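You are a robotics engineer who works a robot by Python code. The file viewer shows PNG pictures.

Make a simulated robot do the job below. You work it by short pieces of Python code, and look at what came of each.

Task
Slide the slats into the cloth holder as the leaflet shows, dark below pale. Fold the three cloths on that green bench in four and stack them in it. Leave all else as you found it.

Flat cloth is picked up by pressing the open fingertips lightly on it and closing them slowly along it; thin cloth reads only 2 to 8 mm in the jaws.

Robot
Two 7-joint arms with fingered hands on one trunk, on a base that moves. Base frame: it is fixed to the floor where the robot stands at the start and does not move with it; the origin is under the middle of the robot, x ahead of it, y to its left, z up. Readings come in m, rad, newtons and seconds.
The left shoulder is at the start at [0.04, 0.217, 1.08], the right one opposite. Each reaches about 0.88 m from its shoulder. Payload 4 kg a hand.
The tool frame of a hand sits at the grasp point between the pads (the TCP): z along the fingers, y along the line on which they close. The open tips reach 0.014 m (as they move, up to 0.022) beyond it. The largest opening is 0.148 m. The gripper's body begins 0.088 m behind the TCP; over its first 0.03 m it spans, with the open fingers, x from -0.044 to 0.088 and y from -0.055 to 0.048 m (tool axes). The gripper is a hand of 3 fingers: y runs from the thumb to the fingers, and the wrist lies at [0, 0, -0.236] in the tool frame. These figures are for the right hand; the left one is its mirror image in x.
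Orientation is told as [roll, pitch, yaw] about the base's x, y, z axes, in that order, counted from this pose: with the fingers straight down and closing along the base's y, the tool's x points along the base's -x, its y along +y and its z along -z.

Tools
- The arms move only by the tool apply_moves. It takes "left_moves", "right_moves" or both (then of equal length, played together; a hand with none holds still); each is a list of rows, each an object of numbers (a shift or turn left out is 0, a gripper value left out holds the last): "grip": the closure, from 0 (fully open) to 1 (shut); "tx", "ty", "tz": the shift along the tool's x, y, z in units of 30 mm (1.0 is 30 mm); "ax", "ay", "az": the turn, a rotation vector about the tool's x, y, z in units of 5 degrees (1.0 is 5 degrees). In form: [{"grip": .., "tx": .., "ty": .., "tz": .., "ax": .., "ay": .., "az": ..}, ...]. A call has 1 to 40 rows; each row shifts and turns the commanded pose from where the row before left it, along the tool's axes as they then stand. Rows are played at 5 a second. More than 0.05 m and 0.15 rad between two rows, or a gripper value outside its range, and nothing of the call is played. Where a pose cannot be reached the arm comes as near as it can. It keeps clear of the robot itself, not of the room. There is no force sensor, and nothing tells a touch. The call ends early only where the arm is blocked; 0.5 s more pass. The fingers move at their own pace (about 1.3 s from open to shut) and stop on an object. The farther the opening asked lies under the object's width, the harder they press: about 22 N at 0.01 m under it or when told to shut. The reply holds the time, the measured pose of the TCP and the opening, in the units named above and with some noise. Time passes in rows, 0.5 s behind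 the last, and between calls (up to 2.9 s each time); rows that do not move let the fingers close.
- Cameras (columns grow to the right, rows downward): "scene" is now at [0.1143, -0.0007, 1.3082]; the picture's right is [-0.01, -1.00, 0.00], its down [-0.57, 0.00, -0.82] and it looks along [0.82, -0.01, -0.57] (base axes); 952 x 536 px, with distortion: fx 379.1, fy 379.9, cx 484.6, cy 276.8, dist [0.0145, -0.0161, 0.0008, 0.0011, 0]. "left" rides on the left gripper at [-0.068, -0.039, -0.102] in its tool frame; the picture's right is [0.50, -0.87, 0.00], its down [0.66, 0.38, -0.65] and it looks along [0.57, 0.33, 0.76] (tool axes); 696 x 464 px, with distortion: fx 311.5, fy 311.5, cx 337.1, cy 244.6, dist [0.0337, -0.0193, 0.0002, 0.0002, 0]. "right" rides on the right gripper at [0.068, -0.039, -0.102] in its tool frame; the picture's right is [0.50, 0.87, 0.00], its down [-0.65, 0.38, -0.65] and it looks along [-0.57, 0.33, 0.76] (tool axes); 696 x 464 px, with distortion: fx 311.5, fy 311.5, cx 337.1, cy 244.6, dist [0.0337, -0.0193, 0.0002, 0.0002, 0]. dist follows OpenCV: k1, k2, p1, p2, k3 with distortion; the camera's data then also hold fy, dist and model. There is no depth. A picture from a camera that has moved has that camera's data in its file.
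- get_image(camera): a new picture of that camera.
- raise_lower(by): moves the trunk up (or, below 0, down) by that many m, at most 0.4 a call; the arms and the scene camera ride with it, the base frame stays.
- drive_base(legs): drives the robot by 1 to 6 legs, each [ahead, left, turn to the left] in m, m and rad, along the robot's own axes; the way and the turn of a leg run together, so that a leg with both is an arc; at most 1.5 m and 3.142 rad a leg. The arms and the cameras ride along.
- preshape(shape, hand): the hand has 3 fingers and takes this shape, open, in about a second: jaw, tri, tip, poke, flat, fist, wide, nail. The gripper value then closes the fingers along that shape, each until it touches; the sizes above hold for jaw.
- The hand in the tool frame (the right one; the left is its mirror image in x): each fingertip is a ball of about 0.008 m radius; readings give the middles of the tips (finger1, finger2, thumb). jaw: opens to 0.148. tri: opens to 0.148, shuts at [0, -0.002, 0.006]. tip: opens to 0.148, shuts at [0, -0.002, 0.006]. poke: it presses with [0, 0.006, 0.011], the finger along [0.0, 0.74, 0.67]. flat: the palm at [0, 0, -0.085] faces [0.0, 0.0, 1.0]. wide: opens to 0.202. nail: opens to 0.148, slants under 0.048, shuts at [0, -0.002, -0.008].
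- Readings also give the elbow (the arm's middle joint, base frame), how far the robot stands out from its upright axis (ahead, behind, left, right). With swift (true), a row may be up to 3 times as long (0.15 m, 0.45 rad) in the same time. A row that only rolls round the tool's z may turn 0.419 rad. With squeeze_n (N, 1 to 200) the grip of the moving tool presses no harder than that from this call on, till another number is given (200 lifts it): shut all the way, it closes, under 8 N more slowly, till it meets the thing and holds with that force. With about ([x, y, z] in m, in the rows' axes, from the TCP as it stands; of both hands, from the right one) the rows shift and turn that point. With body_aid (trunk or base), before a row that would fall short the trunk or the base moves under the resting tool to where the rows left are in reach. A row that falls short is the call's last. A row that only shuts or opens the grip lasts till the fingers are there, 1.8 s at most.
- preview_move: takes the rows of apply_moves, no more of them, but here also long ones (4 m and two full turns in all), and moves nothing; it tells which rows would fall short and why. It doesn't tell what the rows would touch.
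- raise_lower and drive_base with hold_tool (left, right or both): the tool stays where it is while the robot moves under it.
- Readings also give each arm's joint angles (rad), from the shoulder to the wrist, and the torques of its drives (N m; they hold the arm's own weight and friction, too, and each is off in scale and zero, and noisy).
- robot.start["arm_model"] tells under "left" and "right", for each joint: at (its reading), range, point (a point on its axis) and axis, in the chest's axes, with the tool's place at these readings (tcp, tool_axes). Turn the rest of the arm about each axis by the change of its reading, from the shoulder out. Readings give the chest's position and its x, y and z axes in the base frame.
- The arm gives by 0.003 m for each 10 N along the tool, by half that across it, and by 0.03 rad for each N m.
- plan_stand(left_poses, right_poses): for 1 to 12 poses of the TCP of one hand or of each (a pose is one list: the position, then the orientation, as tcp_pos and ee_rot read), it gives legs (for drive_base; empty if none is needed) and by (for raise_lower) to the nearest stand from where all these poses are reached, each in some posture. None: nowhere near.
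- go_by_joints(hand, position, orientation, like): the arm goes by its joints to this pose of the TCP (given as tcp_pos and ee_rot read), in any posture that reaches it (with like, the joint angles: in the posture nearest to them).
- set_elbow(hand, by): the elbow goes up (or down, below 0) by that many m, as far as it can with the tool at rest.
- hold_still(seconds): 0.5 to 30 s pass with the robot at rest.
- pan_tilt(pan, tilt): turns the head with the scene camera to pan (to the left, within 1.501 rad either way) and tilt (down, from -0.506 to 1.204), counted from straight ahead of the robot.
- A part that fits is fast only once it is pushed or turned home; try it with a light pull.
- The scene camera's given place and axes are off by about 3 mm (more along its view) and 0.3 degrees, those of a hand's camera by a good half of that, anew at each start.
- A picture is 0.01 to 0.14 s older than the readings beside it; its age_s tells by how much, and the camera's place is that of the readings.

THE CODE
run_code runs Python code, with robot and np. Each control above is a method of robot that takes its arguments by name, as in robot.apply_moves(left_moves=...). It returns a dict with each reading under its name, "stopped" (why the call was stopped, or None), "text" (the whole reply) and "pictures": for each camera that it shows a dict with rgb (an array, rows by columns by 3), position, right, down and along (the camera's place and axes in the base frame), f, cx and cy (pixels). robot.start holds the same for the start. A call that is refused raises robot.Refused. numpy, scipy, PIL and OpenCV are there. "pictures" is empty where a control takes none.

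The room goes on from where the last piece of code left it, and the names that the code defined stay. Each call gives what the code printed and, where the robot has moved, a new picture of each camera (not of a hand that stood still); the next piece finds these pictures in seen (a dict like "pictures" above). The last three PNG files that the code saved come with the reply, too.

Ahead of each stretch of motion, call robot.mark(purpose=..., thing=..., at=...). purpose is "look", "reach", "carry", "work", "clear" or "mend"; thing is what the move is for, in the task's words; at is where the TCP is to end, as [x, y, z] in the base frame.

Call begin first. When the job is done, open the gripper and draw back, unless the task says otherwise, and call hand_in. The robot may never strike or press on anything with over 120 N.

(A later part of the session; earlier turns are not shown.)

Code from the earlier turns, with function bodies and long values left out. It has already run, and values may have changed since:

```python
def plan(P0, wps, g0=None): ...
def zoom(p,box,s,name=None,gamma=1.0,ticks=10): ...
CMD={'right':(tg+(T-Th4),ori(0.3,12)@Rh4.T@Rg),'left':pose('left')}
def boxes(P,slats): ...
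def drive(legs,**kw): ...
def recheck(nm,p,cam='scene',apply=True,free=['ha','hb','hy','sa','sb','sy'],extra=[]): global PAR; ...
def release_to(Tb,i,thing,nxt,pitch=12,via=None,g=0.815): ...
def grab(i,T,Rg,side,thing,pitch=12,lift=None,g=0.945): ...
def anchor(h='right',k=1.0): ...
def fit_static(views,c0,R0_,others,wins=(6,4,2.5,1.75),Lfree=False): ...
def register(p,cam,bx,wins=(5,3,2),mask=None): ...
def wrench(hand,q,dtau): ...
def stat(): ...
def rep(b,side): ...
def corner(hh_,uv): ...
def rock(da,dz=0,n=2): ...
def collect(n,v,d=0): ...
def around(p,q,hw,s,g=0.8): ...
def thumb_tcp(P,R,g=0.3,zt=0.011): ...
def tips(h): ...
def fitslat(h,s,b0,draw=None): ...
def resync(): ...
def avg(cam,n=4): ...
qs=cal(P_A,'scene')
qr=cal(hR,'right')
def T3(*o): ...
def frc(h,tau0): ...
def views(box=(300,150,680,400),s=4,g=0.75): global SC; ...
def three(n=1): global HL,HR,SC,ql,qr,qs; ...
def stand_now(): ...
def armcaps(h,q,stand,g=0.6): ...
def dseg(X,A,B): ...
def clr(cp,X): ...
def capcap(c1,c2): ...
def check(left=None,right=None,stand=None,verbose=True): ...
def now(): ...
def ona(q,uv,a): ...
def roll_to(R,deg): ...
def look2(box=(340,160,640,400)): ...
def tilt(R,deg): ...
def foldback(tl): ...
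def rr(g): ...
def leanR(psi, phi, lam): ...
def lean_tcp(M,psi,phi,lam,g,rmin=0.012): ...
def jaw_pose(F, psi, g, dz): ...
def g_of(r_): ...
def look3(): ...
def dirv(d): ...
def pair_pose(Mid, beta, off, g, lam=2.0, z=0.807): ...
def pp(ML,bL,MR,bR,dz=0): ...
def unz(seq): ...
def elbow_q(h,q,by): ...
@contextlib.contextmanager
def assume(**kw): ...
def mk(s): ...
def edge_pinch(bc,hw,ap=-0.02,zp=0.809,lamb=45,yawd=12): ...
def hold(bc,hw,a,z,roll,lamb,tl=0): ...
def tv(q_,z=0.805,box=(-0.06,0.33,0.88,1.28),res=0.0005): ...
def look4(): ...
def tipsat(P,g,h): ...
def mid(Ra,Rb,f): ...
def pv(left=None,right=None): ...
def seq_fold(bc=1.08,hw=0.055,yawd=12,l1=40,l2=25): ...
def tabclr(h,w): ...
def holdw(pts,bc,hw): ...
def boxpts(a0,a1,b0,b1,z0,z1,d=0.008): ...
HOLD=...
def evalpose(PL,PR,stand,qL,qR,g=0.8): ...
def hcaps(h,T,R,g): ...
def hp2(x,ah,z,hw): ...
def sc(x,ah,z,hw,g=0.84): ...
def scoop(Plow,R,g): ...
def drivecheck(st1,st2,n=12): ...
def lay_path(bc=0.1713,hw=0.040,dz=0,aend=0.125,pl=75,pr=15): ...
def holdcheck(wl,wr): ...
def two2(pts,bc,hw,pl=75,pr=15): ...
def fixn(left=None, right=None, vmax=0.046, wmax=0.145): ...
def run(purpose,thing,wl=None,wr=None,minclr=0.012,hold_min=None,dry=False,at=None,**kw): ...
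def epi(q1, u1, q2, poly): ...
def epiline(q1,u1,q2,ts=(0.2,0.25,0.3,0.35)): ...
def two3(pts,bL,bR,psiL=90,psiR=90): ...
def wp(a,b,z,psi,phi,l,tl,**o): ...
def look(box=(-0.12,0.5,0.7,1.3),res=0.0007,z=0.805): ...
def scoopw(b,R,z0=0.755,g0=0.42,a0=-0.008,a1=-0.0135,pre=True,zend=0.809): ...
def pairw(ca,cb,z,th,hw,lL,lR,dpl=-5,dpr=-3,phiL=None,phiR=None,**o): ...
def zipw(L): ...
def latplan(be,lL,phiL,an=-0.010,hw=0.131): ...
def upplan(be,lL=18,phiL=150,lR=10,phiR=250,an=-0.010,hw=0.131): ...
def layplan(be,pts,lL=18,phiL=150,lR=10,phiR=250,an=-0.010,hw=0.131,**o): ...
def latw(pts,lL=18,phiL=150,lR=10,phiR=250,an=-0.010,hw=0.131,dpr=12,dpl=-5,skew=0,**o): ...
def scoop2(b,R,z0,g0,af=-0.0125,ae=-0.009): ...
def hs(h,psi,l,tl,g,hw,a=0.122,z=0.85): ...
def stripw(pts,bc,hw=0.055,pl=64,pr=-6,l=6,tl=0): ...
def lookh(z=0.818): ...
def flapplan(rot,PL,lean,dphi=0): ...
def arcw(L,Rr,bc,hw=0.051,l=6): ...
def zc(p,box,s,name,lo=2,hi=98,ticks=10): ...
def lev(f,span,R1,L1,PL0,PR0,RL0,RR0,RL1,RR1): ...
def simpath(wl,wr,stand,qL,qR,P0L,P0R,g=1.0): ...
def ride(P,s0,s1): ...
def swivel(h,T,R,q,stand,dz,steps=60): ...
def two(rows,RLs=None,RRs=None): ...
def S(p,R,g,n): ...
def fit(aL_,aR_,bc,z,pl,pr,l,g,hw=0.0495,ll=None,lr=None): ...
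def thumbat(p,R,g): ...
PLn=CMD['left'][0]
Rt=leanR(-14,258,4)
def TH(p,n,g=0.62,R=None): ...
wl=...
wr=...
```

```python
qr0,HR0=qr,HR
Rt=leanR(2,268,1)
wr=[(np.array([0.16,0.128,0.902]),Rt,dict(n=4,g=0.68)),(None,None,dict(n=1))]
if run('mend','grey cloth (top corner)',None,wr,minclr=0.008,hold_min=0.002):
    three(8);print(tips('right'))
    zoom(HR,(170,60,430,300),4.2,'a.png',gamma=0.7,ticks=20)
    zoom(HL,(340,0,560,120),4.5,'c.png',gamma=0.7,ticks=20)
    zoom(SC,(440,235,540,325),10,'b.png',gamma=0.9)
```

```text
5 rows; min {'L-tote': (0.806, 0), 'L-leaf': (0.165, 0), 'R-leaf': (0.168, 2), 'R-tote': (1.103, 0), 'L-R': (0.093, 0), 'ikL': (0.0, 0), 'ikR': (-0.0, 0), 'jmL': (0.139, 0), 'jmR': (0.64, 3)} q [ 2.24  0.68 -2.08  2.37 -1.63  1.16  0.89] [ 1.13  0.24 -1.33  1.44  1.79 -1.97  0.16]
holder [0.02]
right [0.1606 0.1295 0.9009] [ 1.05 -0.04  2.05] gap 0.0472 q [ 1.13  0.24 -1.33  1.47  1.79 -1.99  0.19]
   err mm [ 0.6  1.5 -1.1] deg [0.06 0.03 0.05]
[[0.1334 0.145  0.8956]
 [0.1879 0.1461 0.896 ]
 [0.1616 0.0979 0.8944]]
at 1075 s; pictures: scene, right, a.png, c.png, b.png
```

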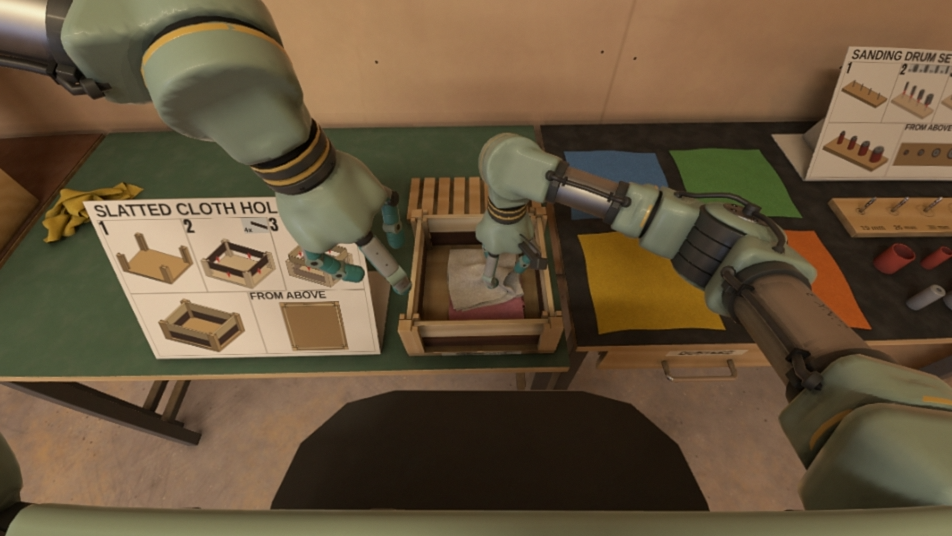

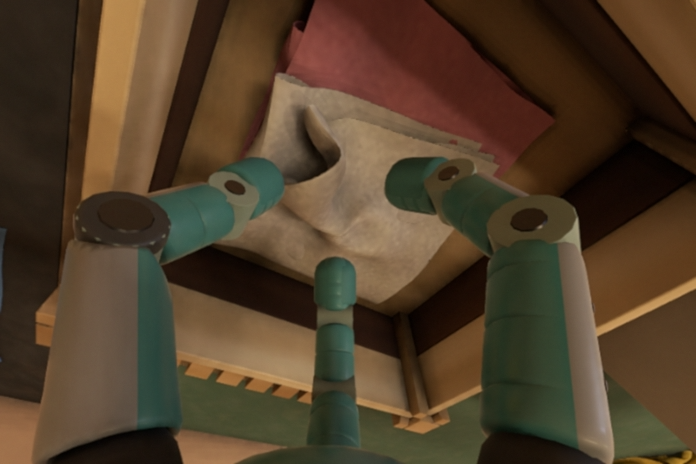

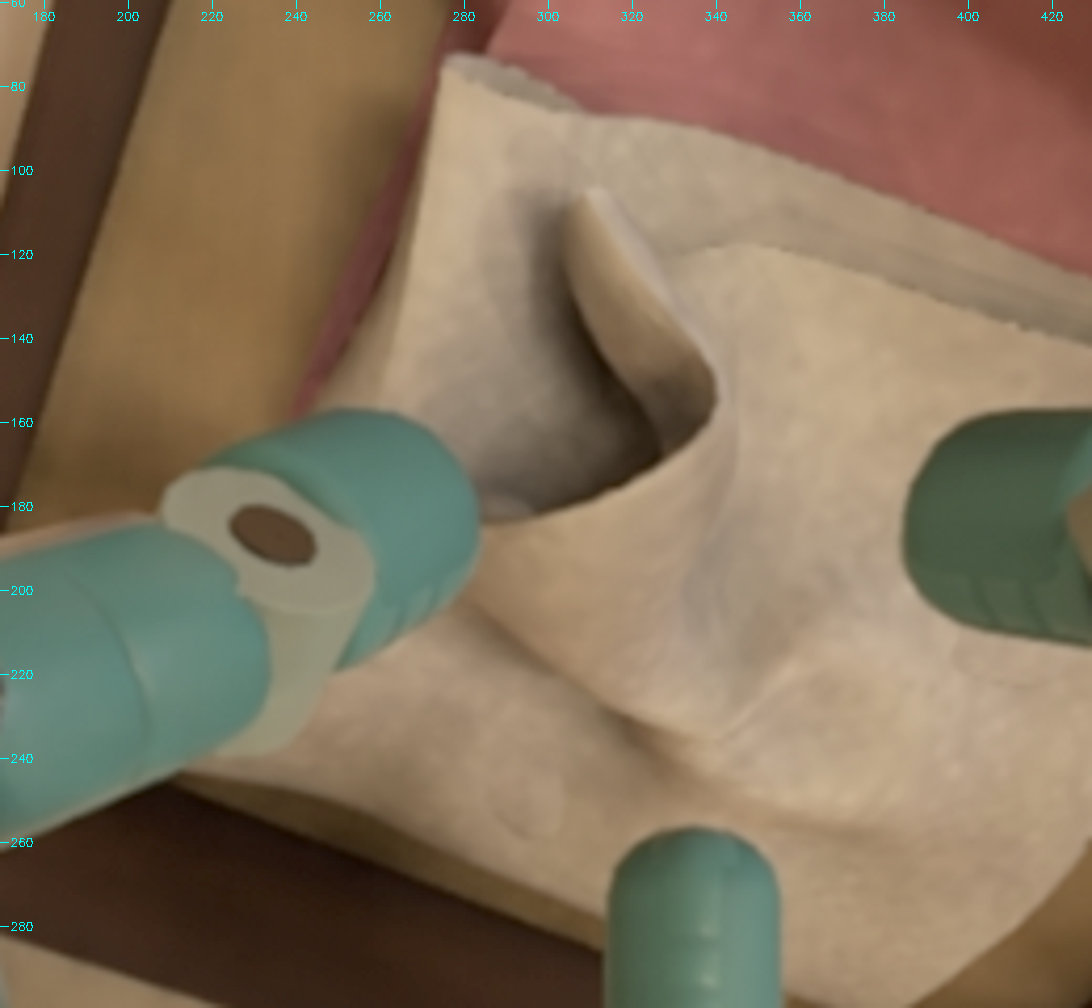

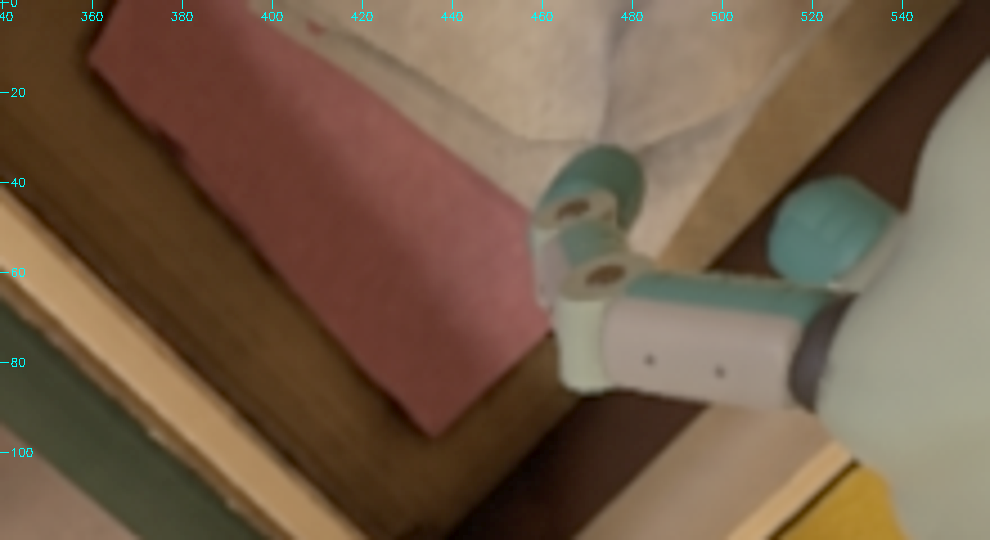

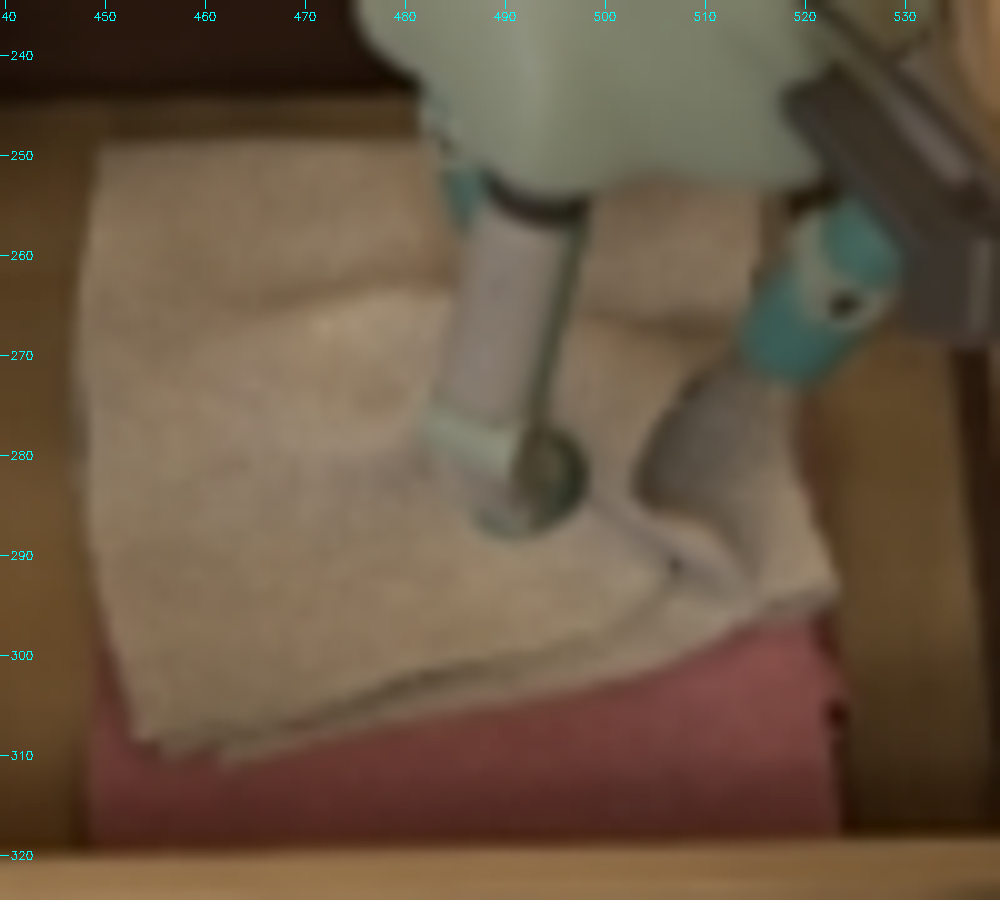

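```python
print('tip',T3((qr0,(262,209)),(qr,(310,104))),T3((qs,(514,293)),(qr,(310,104))))
print('crest',T3((qr0,(291,241)),(qr,(339,150))),T3((qs,(503.5,284)),(qr,(339,150))))
print('dive',T3((qs,(507,291)),(qr,(328,121))))
hem=[(340,153),(336,162),(325,170),(305,180),(285,184)]
for u in [(504,280),(506,275),(510,272)]: print(u,epi(qs,u,qr,hem))
print('low corner',T3((qs,(523,293)),(qr,(275,75))))
```

```text
tip (array([0.1416, 0.1054, 0.8404]), [array([-1.8, -1. ]), array([1.7, 2. ])]) (array([0.142 , 0.1041, 0.8364]), [array([-0.3, -0.2]), array([-0.6, -1.5])])
crest (array([0.1471, 0.125 , 0.8579]), [array([-0.8, -0.5]), array([0.7, 0.9])]) (array([0.147 , 0.1245, 0.8598]), [array([0.3, 0.4]), array([0.2, 2.1])])
dive (array([0.1447, 0.1169, 0.8382]), [array([0.2, 0.2]), array([0.4, 1.3])])
(504, 280) (array([0.156 , 0.1238, 0.8617]), np.float64(0.0))
(506, 275) (array([0.1753, 0.1184, 0.8503]), np.float64(0.1))
(510, 272) (array([0.1771, 0.1107, 0.8582]), np.float64(0.1))
low corner (array([0.1395, 0.0853, 0.8386]), [array([0.4, 0.1]), array([1.2, 1.4])])
at 1075 s; pictures: none, as the robot has not moved
```

```python
Rp=leanR(40,268,1)
wr=[(np.array([0.151,0.1225,0.885]),Rp,dict(n=3,g=0.8)),(np.array([0.151,0.1225,0.8555]),Rp,dict(n=3,g=0.8)),(None,None,dict(n=3,g=1.0)),(None,None,dict(n=2)),(np.array([0.150,0.112,0.884]),leanR(18,90,4),dict(n=4)),(None,None,dict(n=1))]
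if run('mend','grey cloth (top corner)',None,wr,minclr=0.008,hold_min=0.002):
    three(8);print(tips('right'))
    zoom(HR,(170,60,430,300),4.2,'a.png',gamma=0.7,ticks=20)
    zoom(HL,(340,0,560,120),4.5,'c.png',gamma=0.7,ticks=20)
    zoom(SC,(440,235,540,325),10,'b.png',gamma=0.9)
```

```text
18 rows; min {'L-tote': (0.806, 0), 'L-leaf': (0.165, 0), 'R-leaf': (0.165, 16), 'R-tote': (1.098, 4), 'L-R': (0.105, 16), 'ikL': (0.0, 0), 'ikR': (-0.0, 7), 'jmL': (0.138, 0), 'jmR': (0.635, 7)} q [ 2.24  0.68 -2.08  2.38 -1.63  1.16  0.89] [ 1.09  0.23 -1.35  1.45  1.77 -2.06 -0.05]
holder [0.005]
right [0.1508 0.115  0.8836] [-3.8   1.67 17.83] gap 0.017 q [ 1.1   0.23 -1.36  1.46  1.77 -2.06 -0.04]
   err mm [ 0.8  3.  -0.4] deg [-0.13  0.41 -0.13]
[[0.1452 0.1166 0.883 ]
 [0.1539 0.1211 0.8825]
 [0.1536 0.105  0.8821]]
at 1080 s; pictures: scene, right, a.png, c.png, b.png
```

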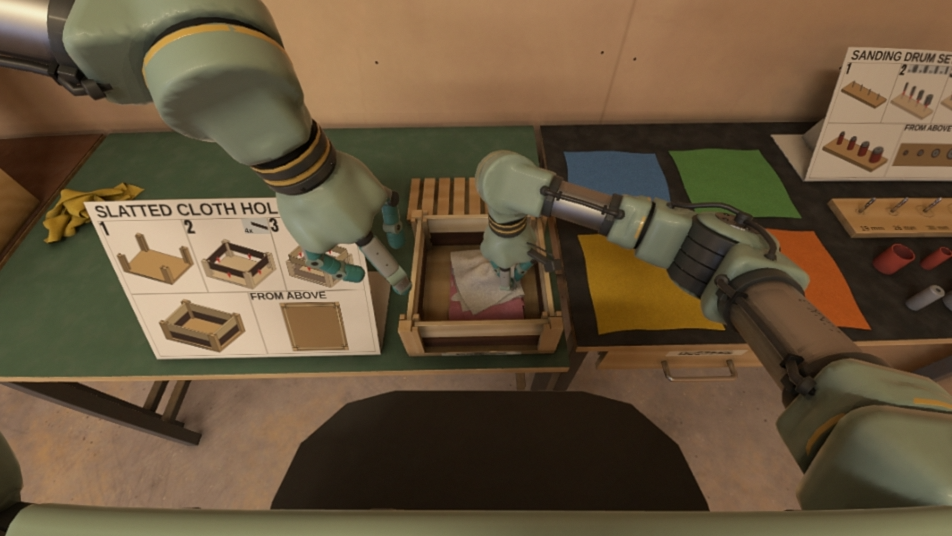

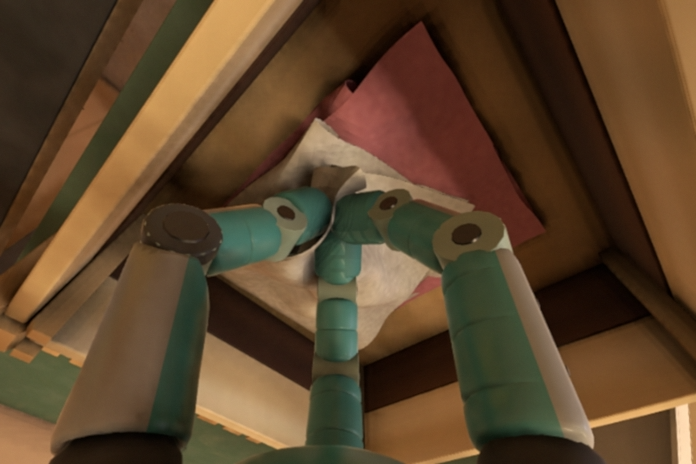

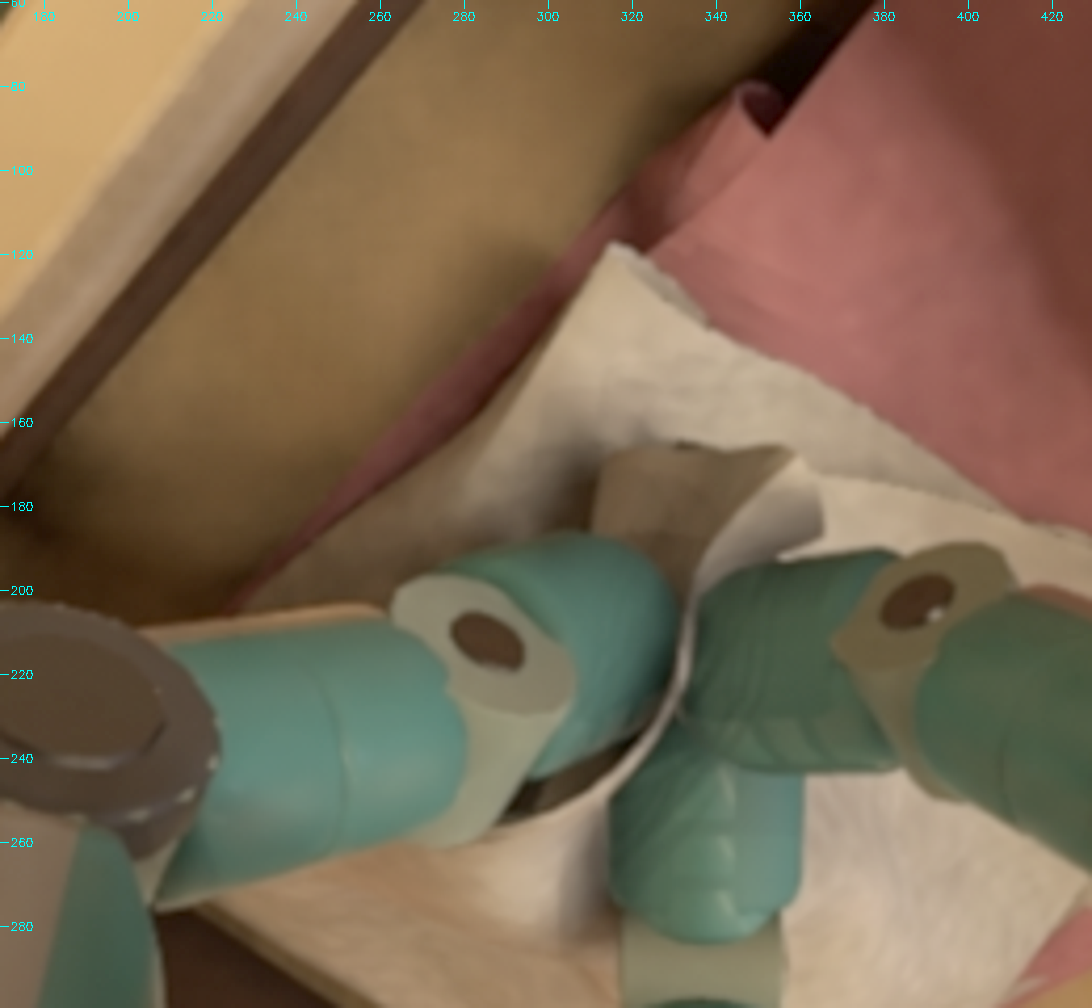

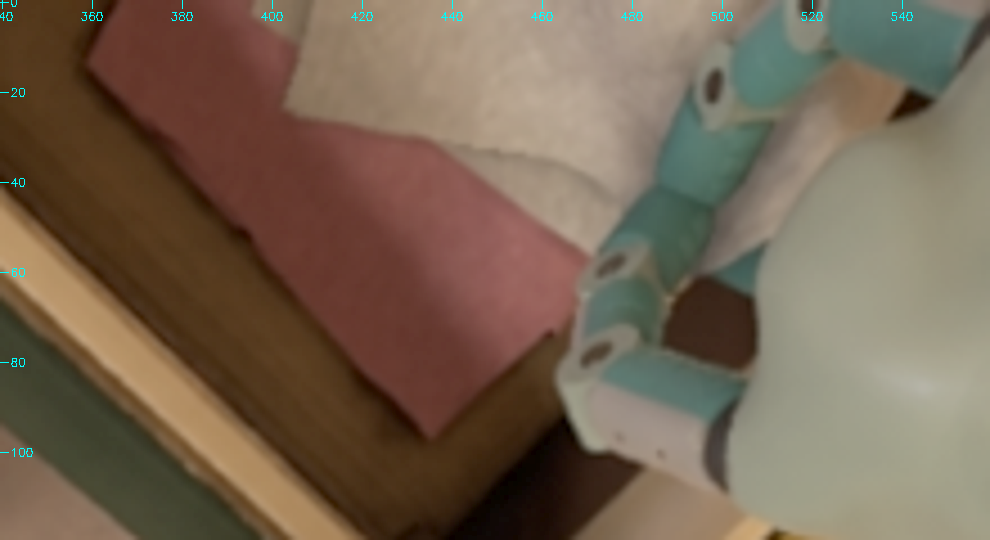

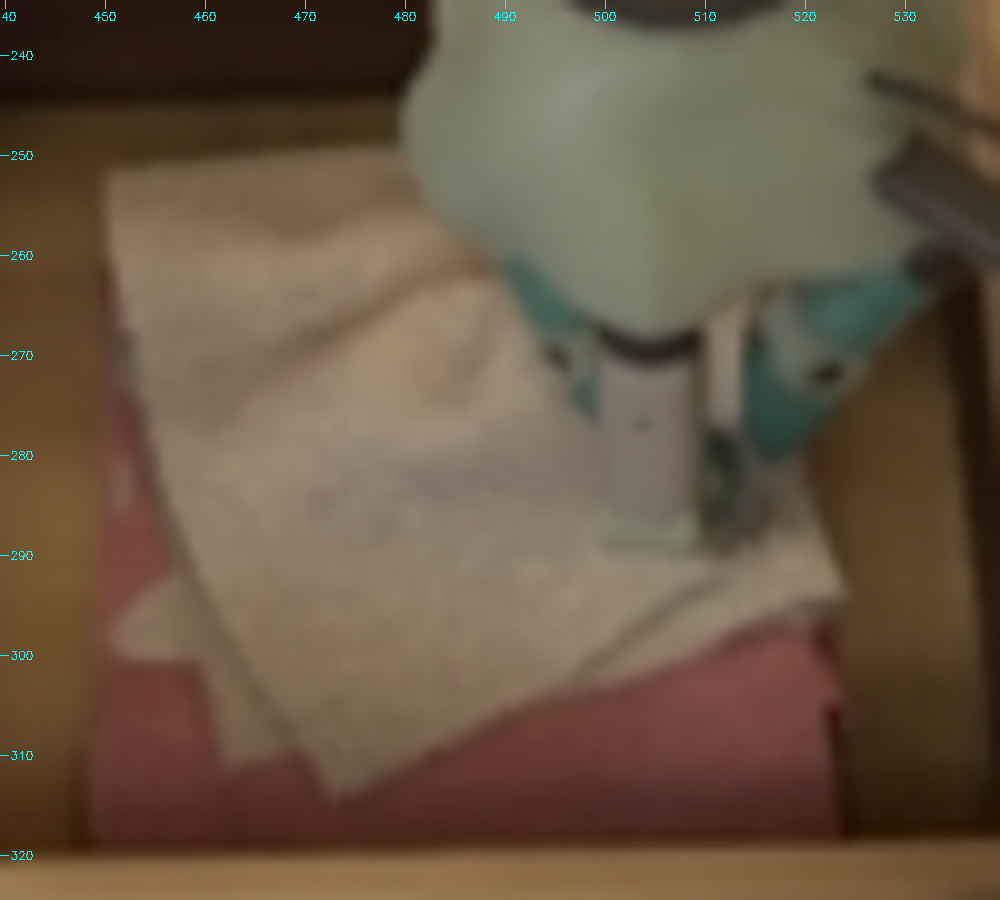

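```python
wr=[(np.array([0.134,0.120,0.878]),leanR(14,90,3),dict(n=3)),(np.array([0.130,0.124,0.857]),leanR(10,90,2),dict(n=4)),(None,None,dict(n=1))]
if run('mend','grey cloth (top corner)',None,wr,minclr=0.008,hold_min=0.002):
    three(8);print(tips('right'))
    zoom(HR,(170,60,430,300),4.2,'a.png',gamma=0.7,ticks=20)
    zoom(HL,(340,0,560,120),4.5,'c.png',gamma=0.7,ticks=20)
    zoom(SC,(440,235,540,325),10,'b.png',gamma=0.9)
```

```text
8 rows; min {'L-tote': (0.807, 0), 'L-leaf': (0.165, 0), 'R-leaf': (0.16, 6), 'R-tote': (1.095, 6), 'L-R': (0.091, 2), 'ikL': (0.0, 0), 'ikR': (-0.0, 2), 'jmL': (0.139, 0), 'jmR': (0.638, 0)} q [ 2.24  0.68 -2.08  2.37 -1.64  1.16  0.89] [ 1.02  0.24 -1.36  1.49  1.68 -1.99  0.08]
holder [0.007]
right [0.1284 0.126  0.8567] [-1.89  0.25 10.06] gap 0.0169 q [ 1.03  0.24 -1.37  1.52  1.69 -1.99  0.1 ]
   err mm [-1.6  2.  -0.3] deg [ 0.1  -0.08  0.06]
[[0.1231 0.1284 0.8561]
 [0.1324 0.1316 0.8558]
 [0.1302 0.1157 0.8536]]
at 1082 s; pictures: scene, right, a.png, c.png, b.png
```

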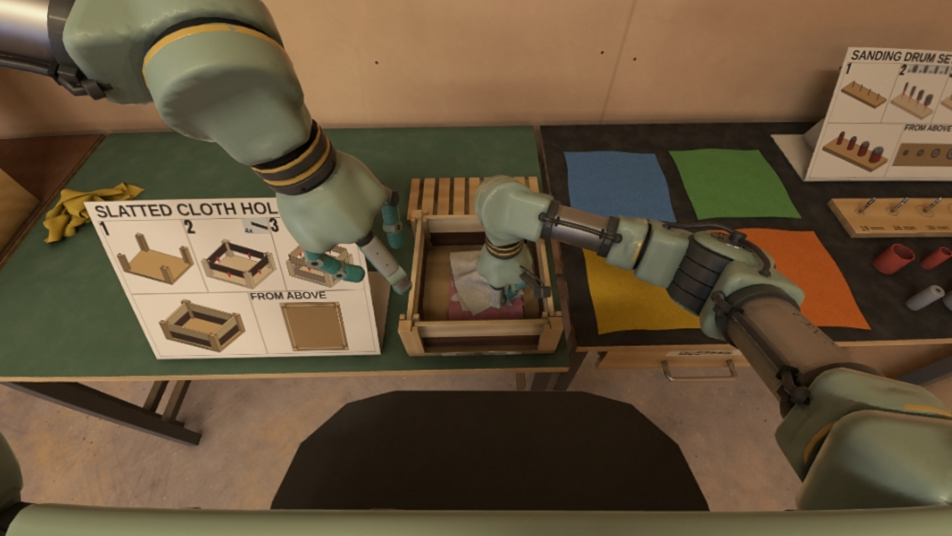

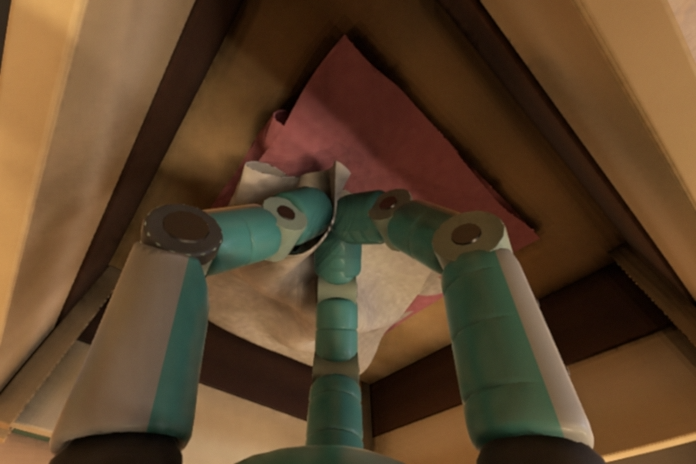

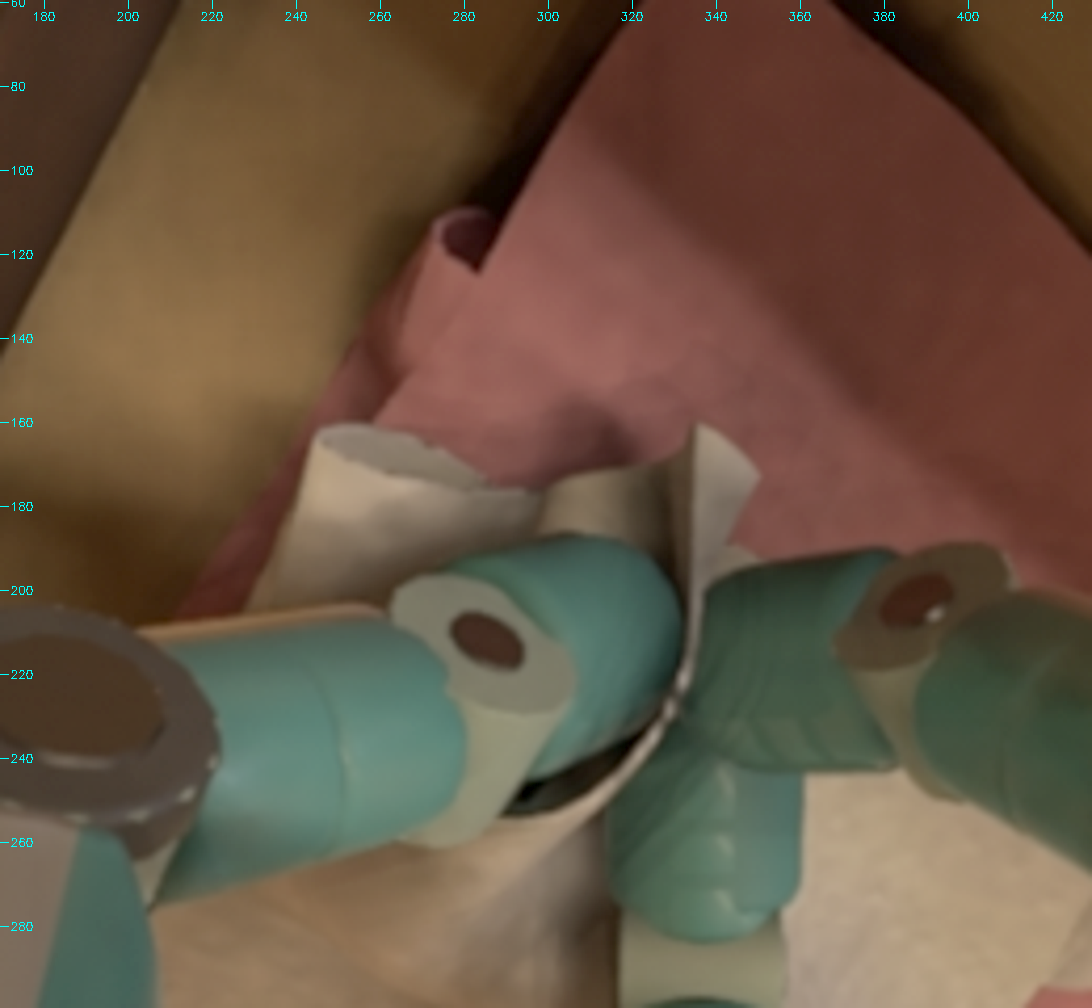

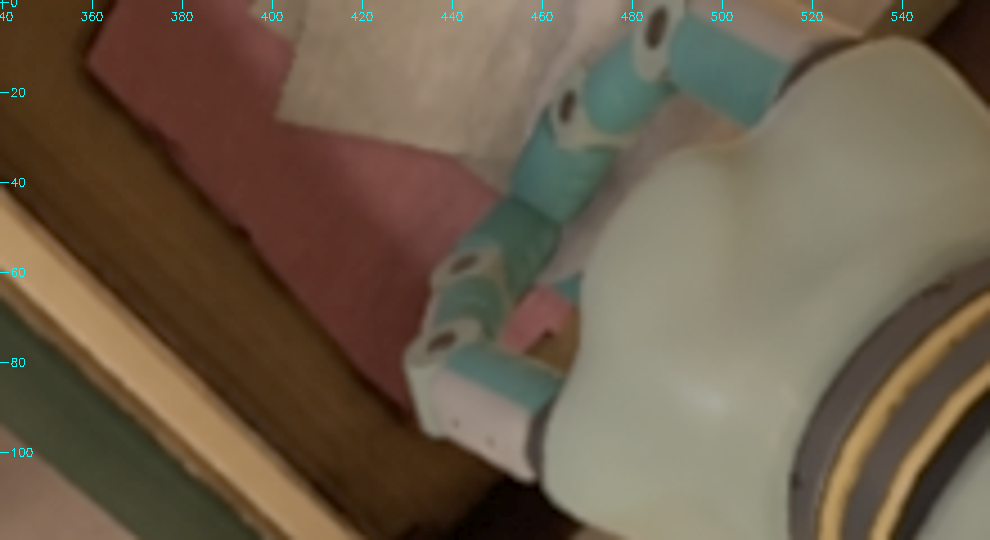

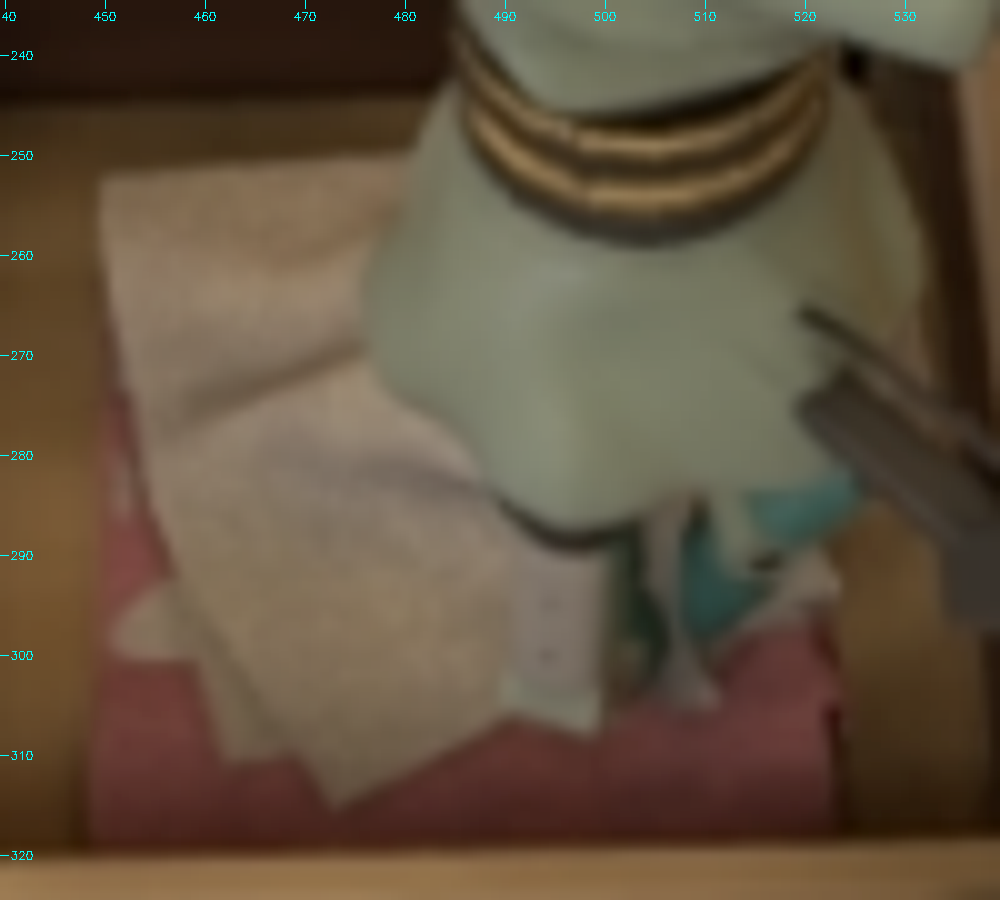

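```python
wr=[(np.array([0.148,0.118,0.888]),leanR(0,264,2),dict(n=2)),(np.array([0.19,0.112,0.94]),leanR(-22,264,24),dict(n=6)),(np.array([0.243,0.108,0.978]),leanR(-55,264,55),dict(n=7)),(None,None,dict(n=3))]
if run('mend','grey cloth (second fold)',None,wr,minclr=0.008,hold_min=0.002):
    three(8);print(tips('right'))
    zoom(SC,(420,185,560,325),7,'b.png',gamma=0.8)
```

```text
18 rows; min {'L-tote': (0.807, 0), 'L-leaf': (0.165, 0), 'R-leaf': (0.172, 0), 'R-tote': (1.108, 0), 'L-R': (0.104, 0), 'ikL': (0.0, 0), 'ikR': (-0.0, 14), 'jmL': (0.139, 0), 'jmR': (0.66, 0)} q [ 2.24  0.68 -2.08  2.37 -1.64  1.16  0.89] [ 0.9   0.43 -0.79  1.22  2.08 -1.44  0.18]
holder [0.005]
right [0.2432 0.1084 0.9779] [ 43.29  38.17 -39.1 ] gap 0.0169 q [ 0.9   0.44 -0.78  1.25  2.08 -1.44  0.19]
   err mm [ 0.2  0.4 -0.1] deg [ 0.08 -0.09  0.22]
[[0.2429 0.1121 0.9823]
 [0.2501 0.108  0.9771]
 [0.2354 0.1081 0.9704]]
at 1087 s; pictures: scene, right, b.png
```

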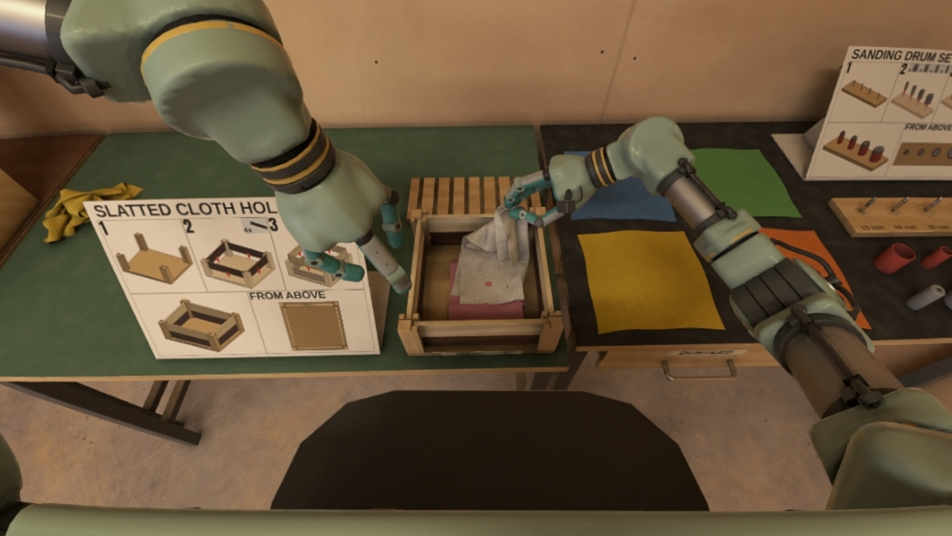

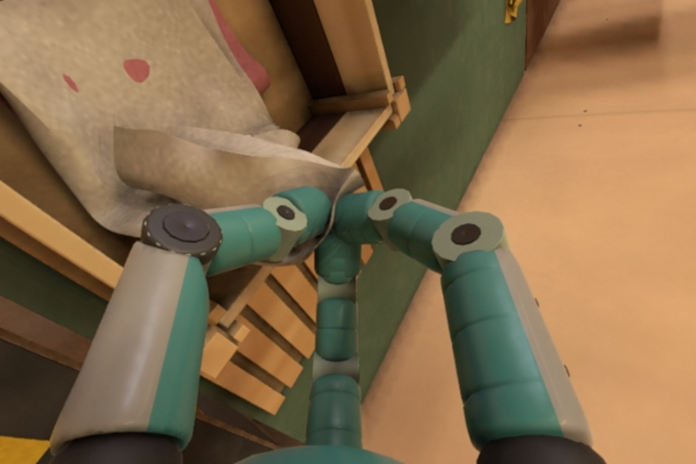

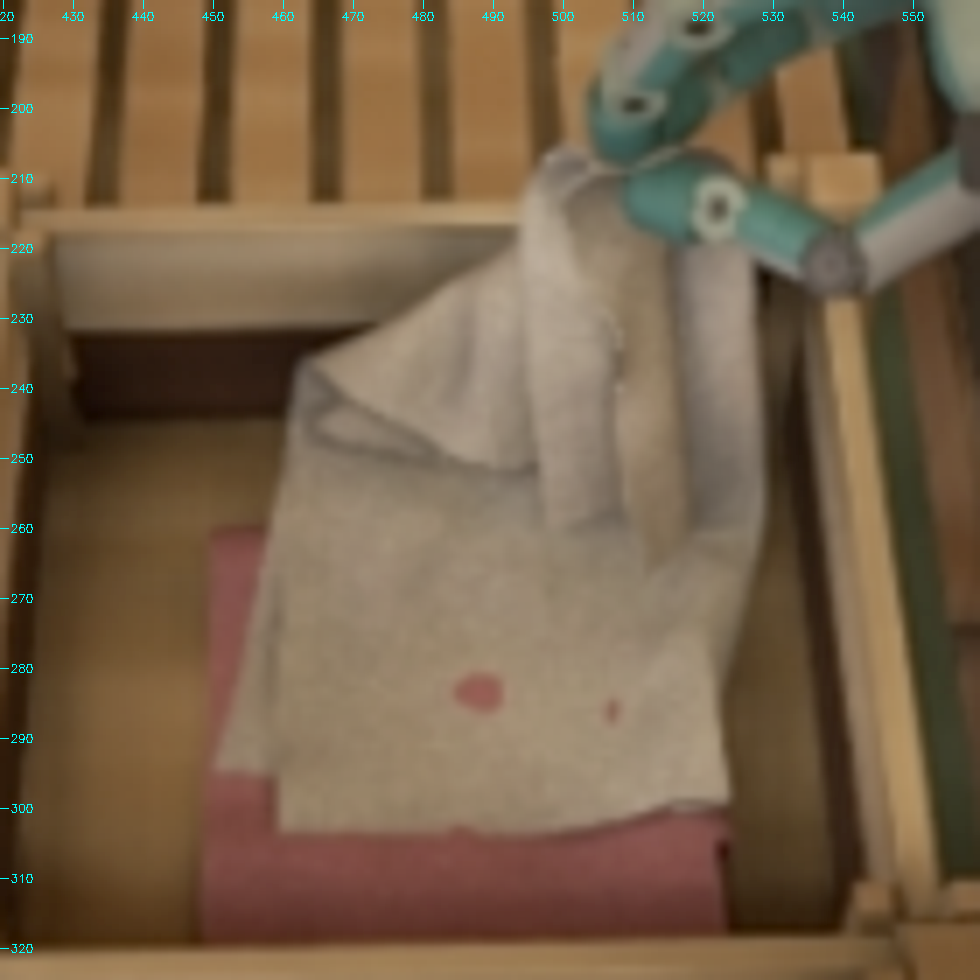

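```python
zoom(HR,(60,80,380,280),3.4,'a.png',gamma=0.7,ticks=20)
zc(SC,(480,200,540,280),13,'b.png',lo=10,hi=100)
print('corner',T3((qs,(512,266)),(qr,(114,127))))
epiline(qr,(114,127),qs,(0.16,0.18,0.2,0.22,0.24))
epiline(qr,(116,175),qs,(0.18,0.2,0.22,0.24))
epiline(qr,(190,127),qs,(0.18,0.2,0.22,0.24))
```

```text
corner (array([0.1891, 0.1055, 0.8613]), [array([0.1, 0.1]), array([0.6, 0. ])])
   (114, 127) 0.16 [0.183 0.093 0.905] [520.4 255.2]
   (114, 127) 0.18 [0.186 0.098 0.886] [516.7 260.1]
   (114, 127) 0.2 [0.188 0.104 0.867] [513.2 264.8]
   (114, 127) 0.22 [0.191 0.109 0.848] [509.8 269.3]
   (114, 127) 0.24 [0.193 0.115 0.829] [506.7 273.6]
   (116, 175) 0.18 [0.201 0.084 0.885] [523.5 254. ]
   (116, 175) 0.2 [0.205 0.088 0.866] [520.6 258.1]
   (116, 175) 0.22 [0.209 0.092 0.847] [517.9 262. ]
   (116, 175) 0.24 [0.214 0.095 0.828] [515.3 265.8]
   (190, 127) 0.18 [0.202 0.122 0.898] [504.3 250.1]
   (190, 127) 0.2 [0.206 0.13  0.88 ] [499.7 253.9]
   (190, 127) 0.22 [0.21  0.138 0.862] [495.4 257.6]
   (190, 127) 0.24 [0.214 0.146 0.844] [491.2 261.1]
at 1087 s; pictures: a.png, b.png
```

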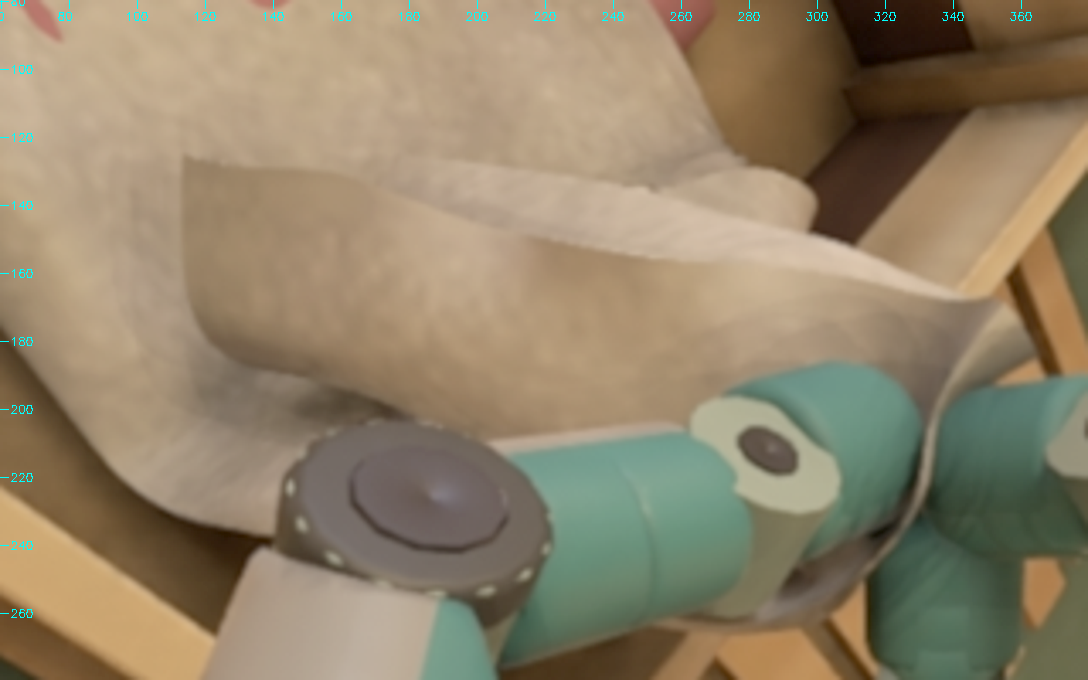

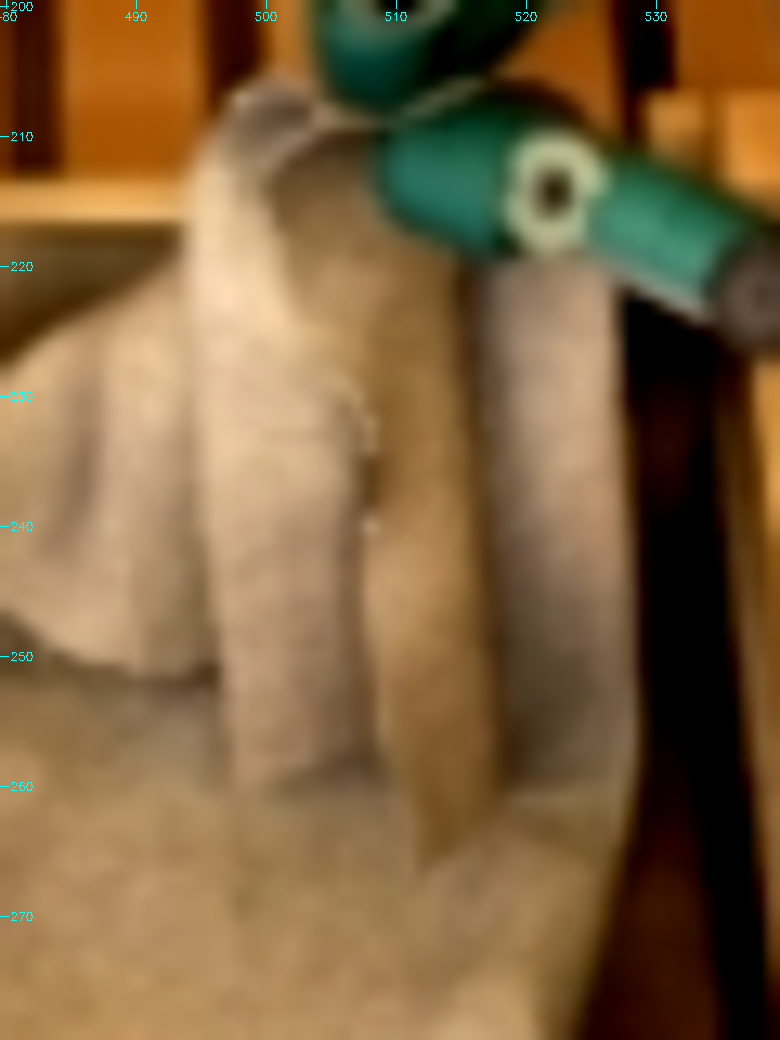

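```python
print(T3((qs,(498,260)),(qr,(175,126))))
for u in [(165,126),(175,126),(185,127)]: print(u,T3((qs,(498,260)),(qr,u)))
Pc=np.array([0.206,0.108,0.882])
for psi,phi,lam in [(142,142,55),(82,142,55),(135,135,50),(75,135,50),(202,142,55),(22,142,55)]:
    Rg=leanR(psi,phi,lam);z_=Rg[:,2]
    wl=[(Pc-0.13*z_+[0,0,0.03],Rg,dict(g=0.56)),(Pc-0.055*z_,Rg,dict(n=3)),(Pc,Rg,dict(n=3))]
    print(psi,phi,lam);o=check(wl,None);print('   ',pv(wl,None)[:150],[round(clr(hcaps('left',*p,0.56),HOLD),3) for p in plan(CMD['left'],wl,0.6)[0][-7:]])
```

```text
(array([0.2059, 0.1328, 0.8591]), [array([0.1, 0.1]), array([0.7, 0.1])])
(165, 126) (array([0.2049, 0.1309, 0.8573]), [array([1., 1.]), array([5.8, 0.6])])
(175, 126) (array([0.2059, 0.1328, 0.8591]), [array([0.1, 0.1]), array([0.7, 0.1])])
(185, 127) (array([0.2072, 0.1345, 0.8607]), [array([-0.7, -0.8]), array([-4.3, -0.7])])
142 142 55
17 rows; min {'L-tote': (0.633, 10), 'L-leaf': (0.002, 12), 'R-leaf': (0.236, 0), 'R-tote': (1.154, 0), 'L-R': (0.044, 16), 'ikL': (-0.088, 10), 'ikR': (0.0, 0), 'jmL': (0.031, 7), 'jmR': (0.78, 0)} q [ 0.67  0.45 -1.15  1.63 -2.83  0.77  1.84] [ 0.9   0.44 -0.78  1.25  2.08 -1.44  0.19]
    left hand would fall short: row 9, 10, 11, 12, 13, 14, 15, 16, 17 (row 9: joint 5 at its end (1 is at the shoulder); short by 0.017 m and 0.105 rad; a [np.float64(0.052), np.float64(0.033), np.float64(0.018), np.float64(0.017), np.float64(0.025), np.float64(0.023), np.float64(0.011)]
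82 142 55
13 rows; min {'L-tote': (0.636, 6), 'L-leaf': (-0.012, 7), 'R-leaf': (0.236, 0), 'R-tote': (1.154, 0), 'L-R': (0.064, 8), 'ikL': (-0.116, 9), 'ikR': (0.0, 0), 'jmL': (0.08, 2), 'jmR': (0.78, 0)} q [ 0.68  0.52 -1.18  1.62 -2.68  0.68  0.77] [ 0.9   0.44 -0.78  1.25  2.08 -1.44  0.19]
    left hand would fall short: row 5, 6, 7, 8, 9, 10, 11, 12, 13 (row 5: joint 5 at its end (1 is at the shoulder); short by 0.006 m and 0.017 rad; anoth [np.float64(0.063), np.float64(0.055), np.float64(0.05), np.float64(0.034), np.float64(0.026), np.float64(0.016), np.float64(0.007)]
135 135 50
16 rows; min {'L-tote': (0.658, 9), 'L-leaf': (0.024, 11), 'R-leaf': (0.236, 0), 'R-tote': (1.154, 0), 'L-R': (0.027, 15), 'ikL': (-0.035, 11), 'ikR': (0.0, 0), 'jmL': (0.034, 8), 'jmR': (0.78, 0)} q [ 0.78  0.41 -1.22  1.64 -2.83  0.94  1.78] [ 0.9   0.44 -0.78  1.25  2.08 -1.44  0.19]
    left hand would fall short: row 10, 11, 12, 13, 15 (row 10: joint 5 at its end (1 is at the shoulder); short by 0.017 m and 0.105 rad; another posture [np.float64(0.069), np.float64(0.05), np.float64(0.032), np.float64(0.016), np.float64(0.018), np.float64(0.021), np.float64(0.009)]
75 135 50
12 rows; min {'L-tote': (0.653, 5), 'L-leaf': (0.013, 6), 'R-leaf': (0.236, 0), 'R-tote': (1.154, 0), 'L-R': (0.028, 11), 'ikL': (-0.04, 8), 'ikR': (0.0, 0), 'jmL': (0.047, 4), 'jmR': (0.78, 0)} q [ 0.94  0.45 -1.48  1.64 -2.81  0.8   1.  ] [ 0.9   0.44 -0.78  1.25  2.08 -1.44  0.19]
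    left hand would fall short: row 6, 7, 8, 9, 10, 12 (row 6: joint 5 at its end (1 is at the shoulder); short by 0.023 m and 0.087 rad; another posture  [np.float64(0.079), np.float64(0.066), np.float64(0.062), np.float64(0.041), np.float64(0.03), np.float64(0.02), np.float64(0.01)]
202 142 55
24 rows; min {'L-tote': (0.639, 14), 'L-leaf': (0.033, 23), 'R-leaf': (0.236, 0), 'R-tote': (1.154, 0), 'L-R': (0.02, 23), 'ikL': (-0.058, 18), 'ikR': (0.0, 0), 'jmL': (0.042, 13), 'jmR': (0.78, 0)} q [ 0.76  0.39 -1.2   1.59 -2.82  0.8   2.9 ] [ 0.9   0.44 -0.78  1.25  2.08 -1.44  0.19]
    left hand would fall short: row 15, 16, 17, 18, 19, 20, 21, 22, 24 (row 15: joint 5 at its end (1 is at the shoulder); short by 0.008 m and 0.087 rad; [np.float64(0.063), np.float64(0.047), np.float64(0.018), np.float64(-0.011), np.float64(-0.02), np.float64(-0.009), np.float64(0.003)]
22 142 55
16 rows; min {'L-tote': (0.65, 8), 'L-leaf': (0.011, 11), 'R-leaf': (0.236, 0), 'R-tote': (1.154, 0), 'L-R': (0.047, 15), 'ikL': (-0.109, 11), 'ikR': (0.0, 0), 'jmL': (0.052, 4), 'jmR': (0.78, 0)} q [ 0.53  0.38 -0.91  1.63 -2.8   0.89 -0.54] [ 0.9   0.44 -0.78  1.25  2.08 -1.44  0.19]
    left hand would fall short: row 7, 8, 9, 10, 11, 12, 13, 14, 15, 16 (row 7: joint 5 at its end (1 is at the shoulder); short by 0.015 m and 0.087 rad; [np.float64(0.052), np.float64(0.033), np.float64(0.026), np.float64(0.03), np.float64(0.031), np.float64(0.023), np.float64(0.011)]
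at 1087 s; pictures: scene
```

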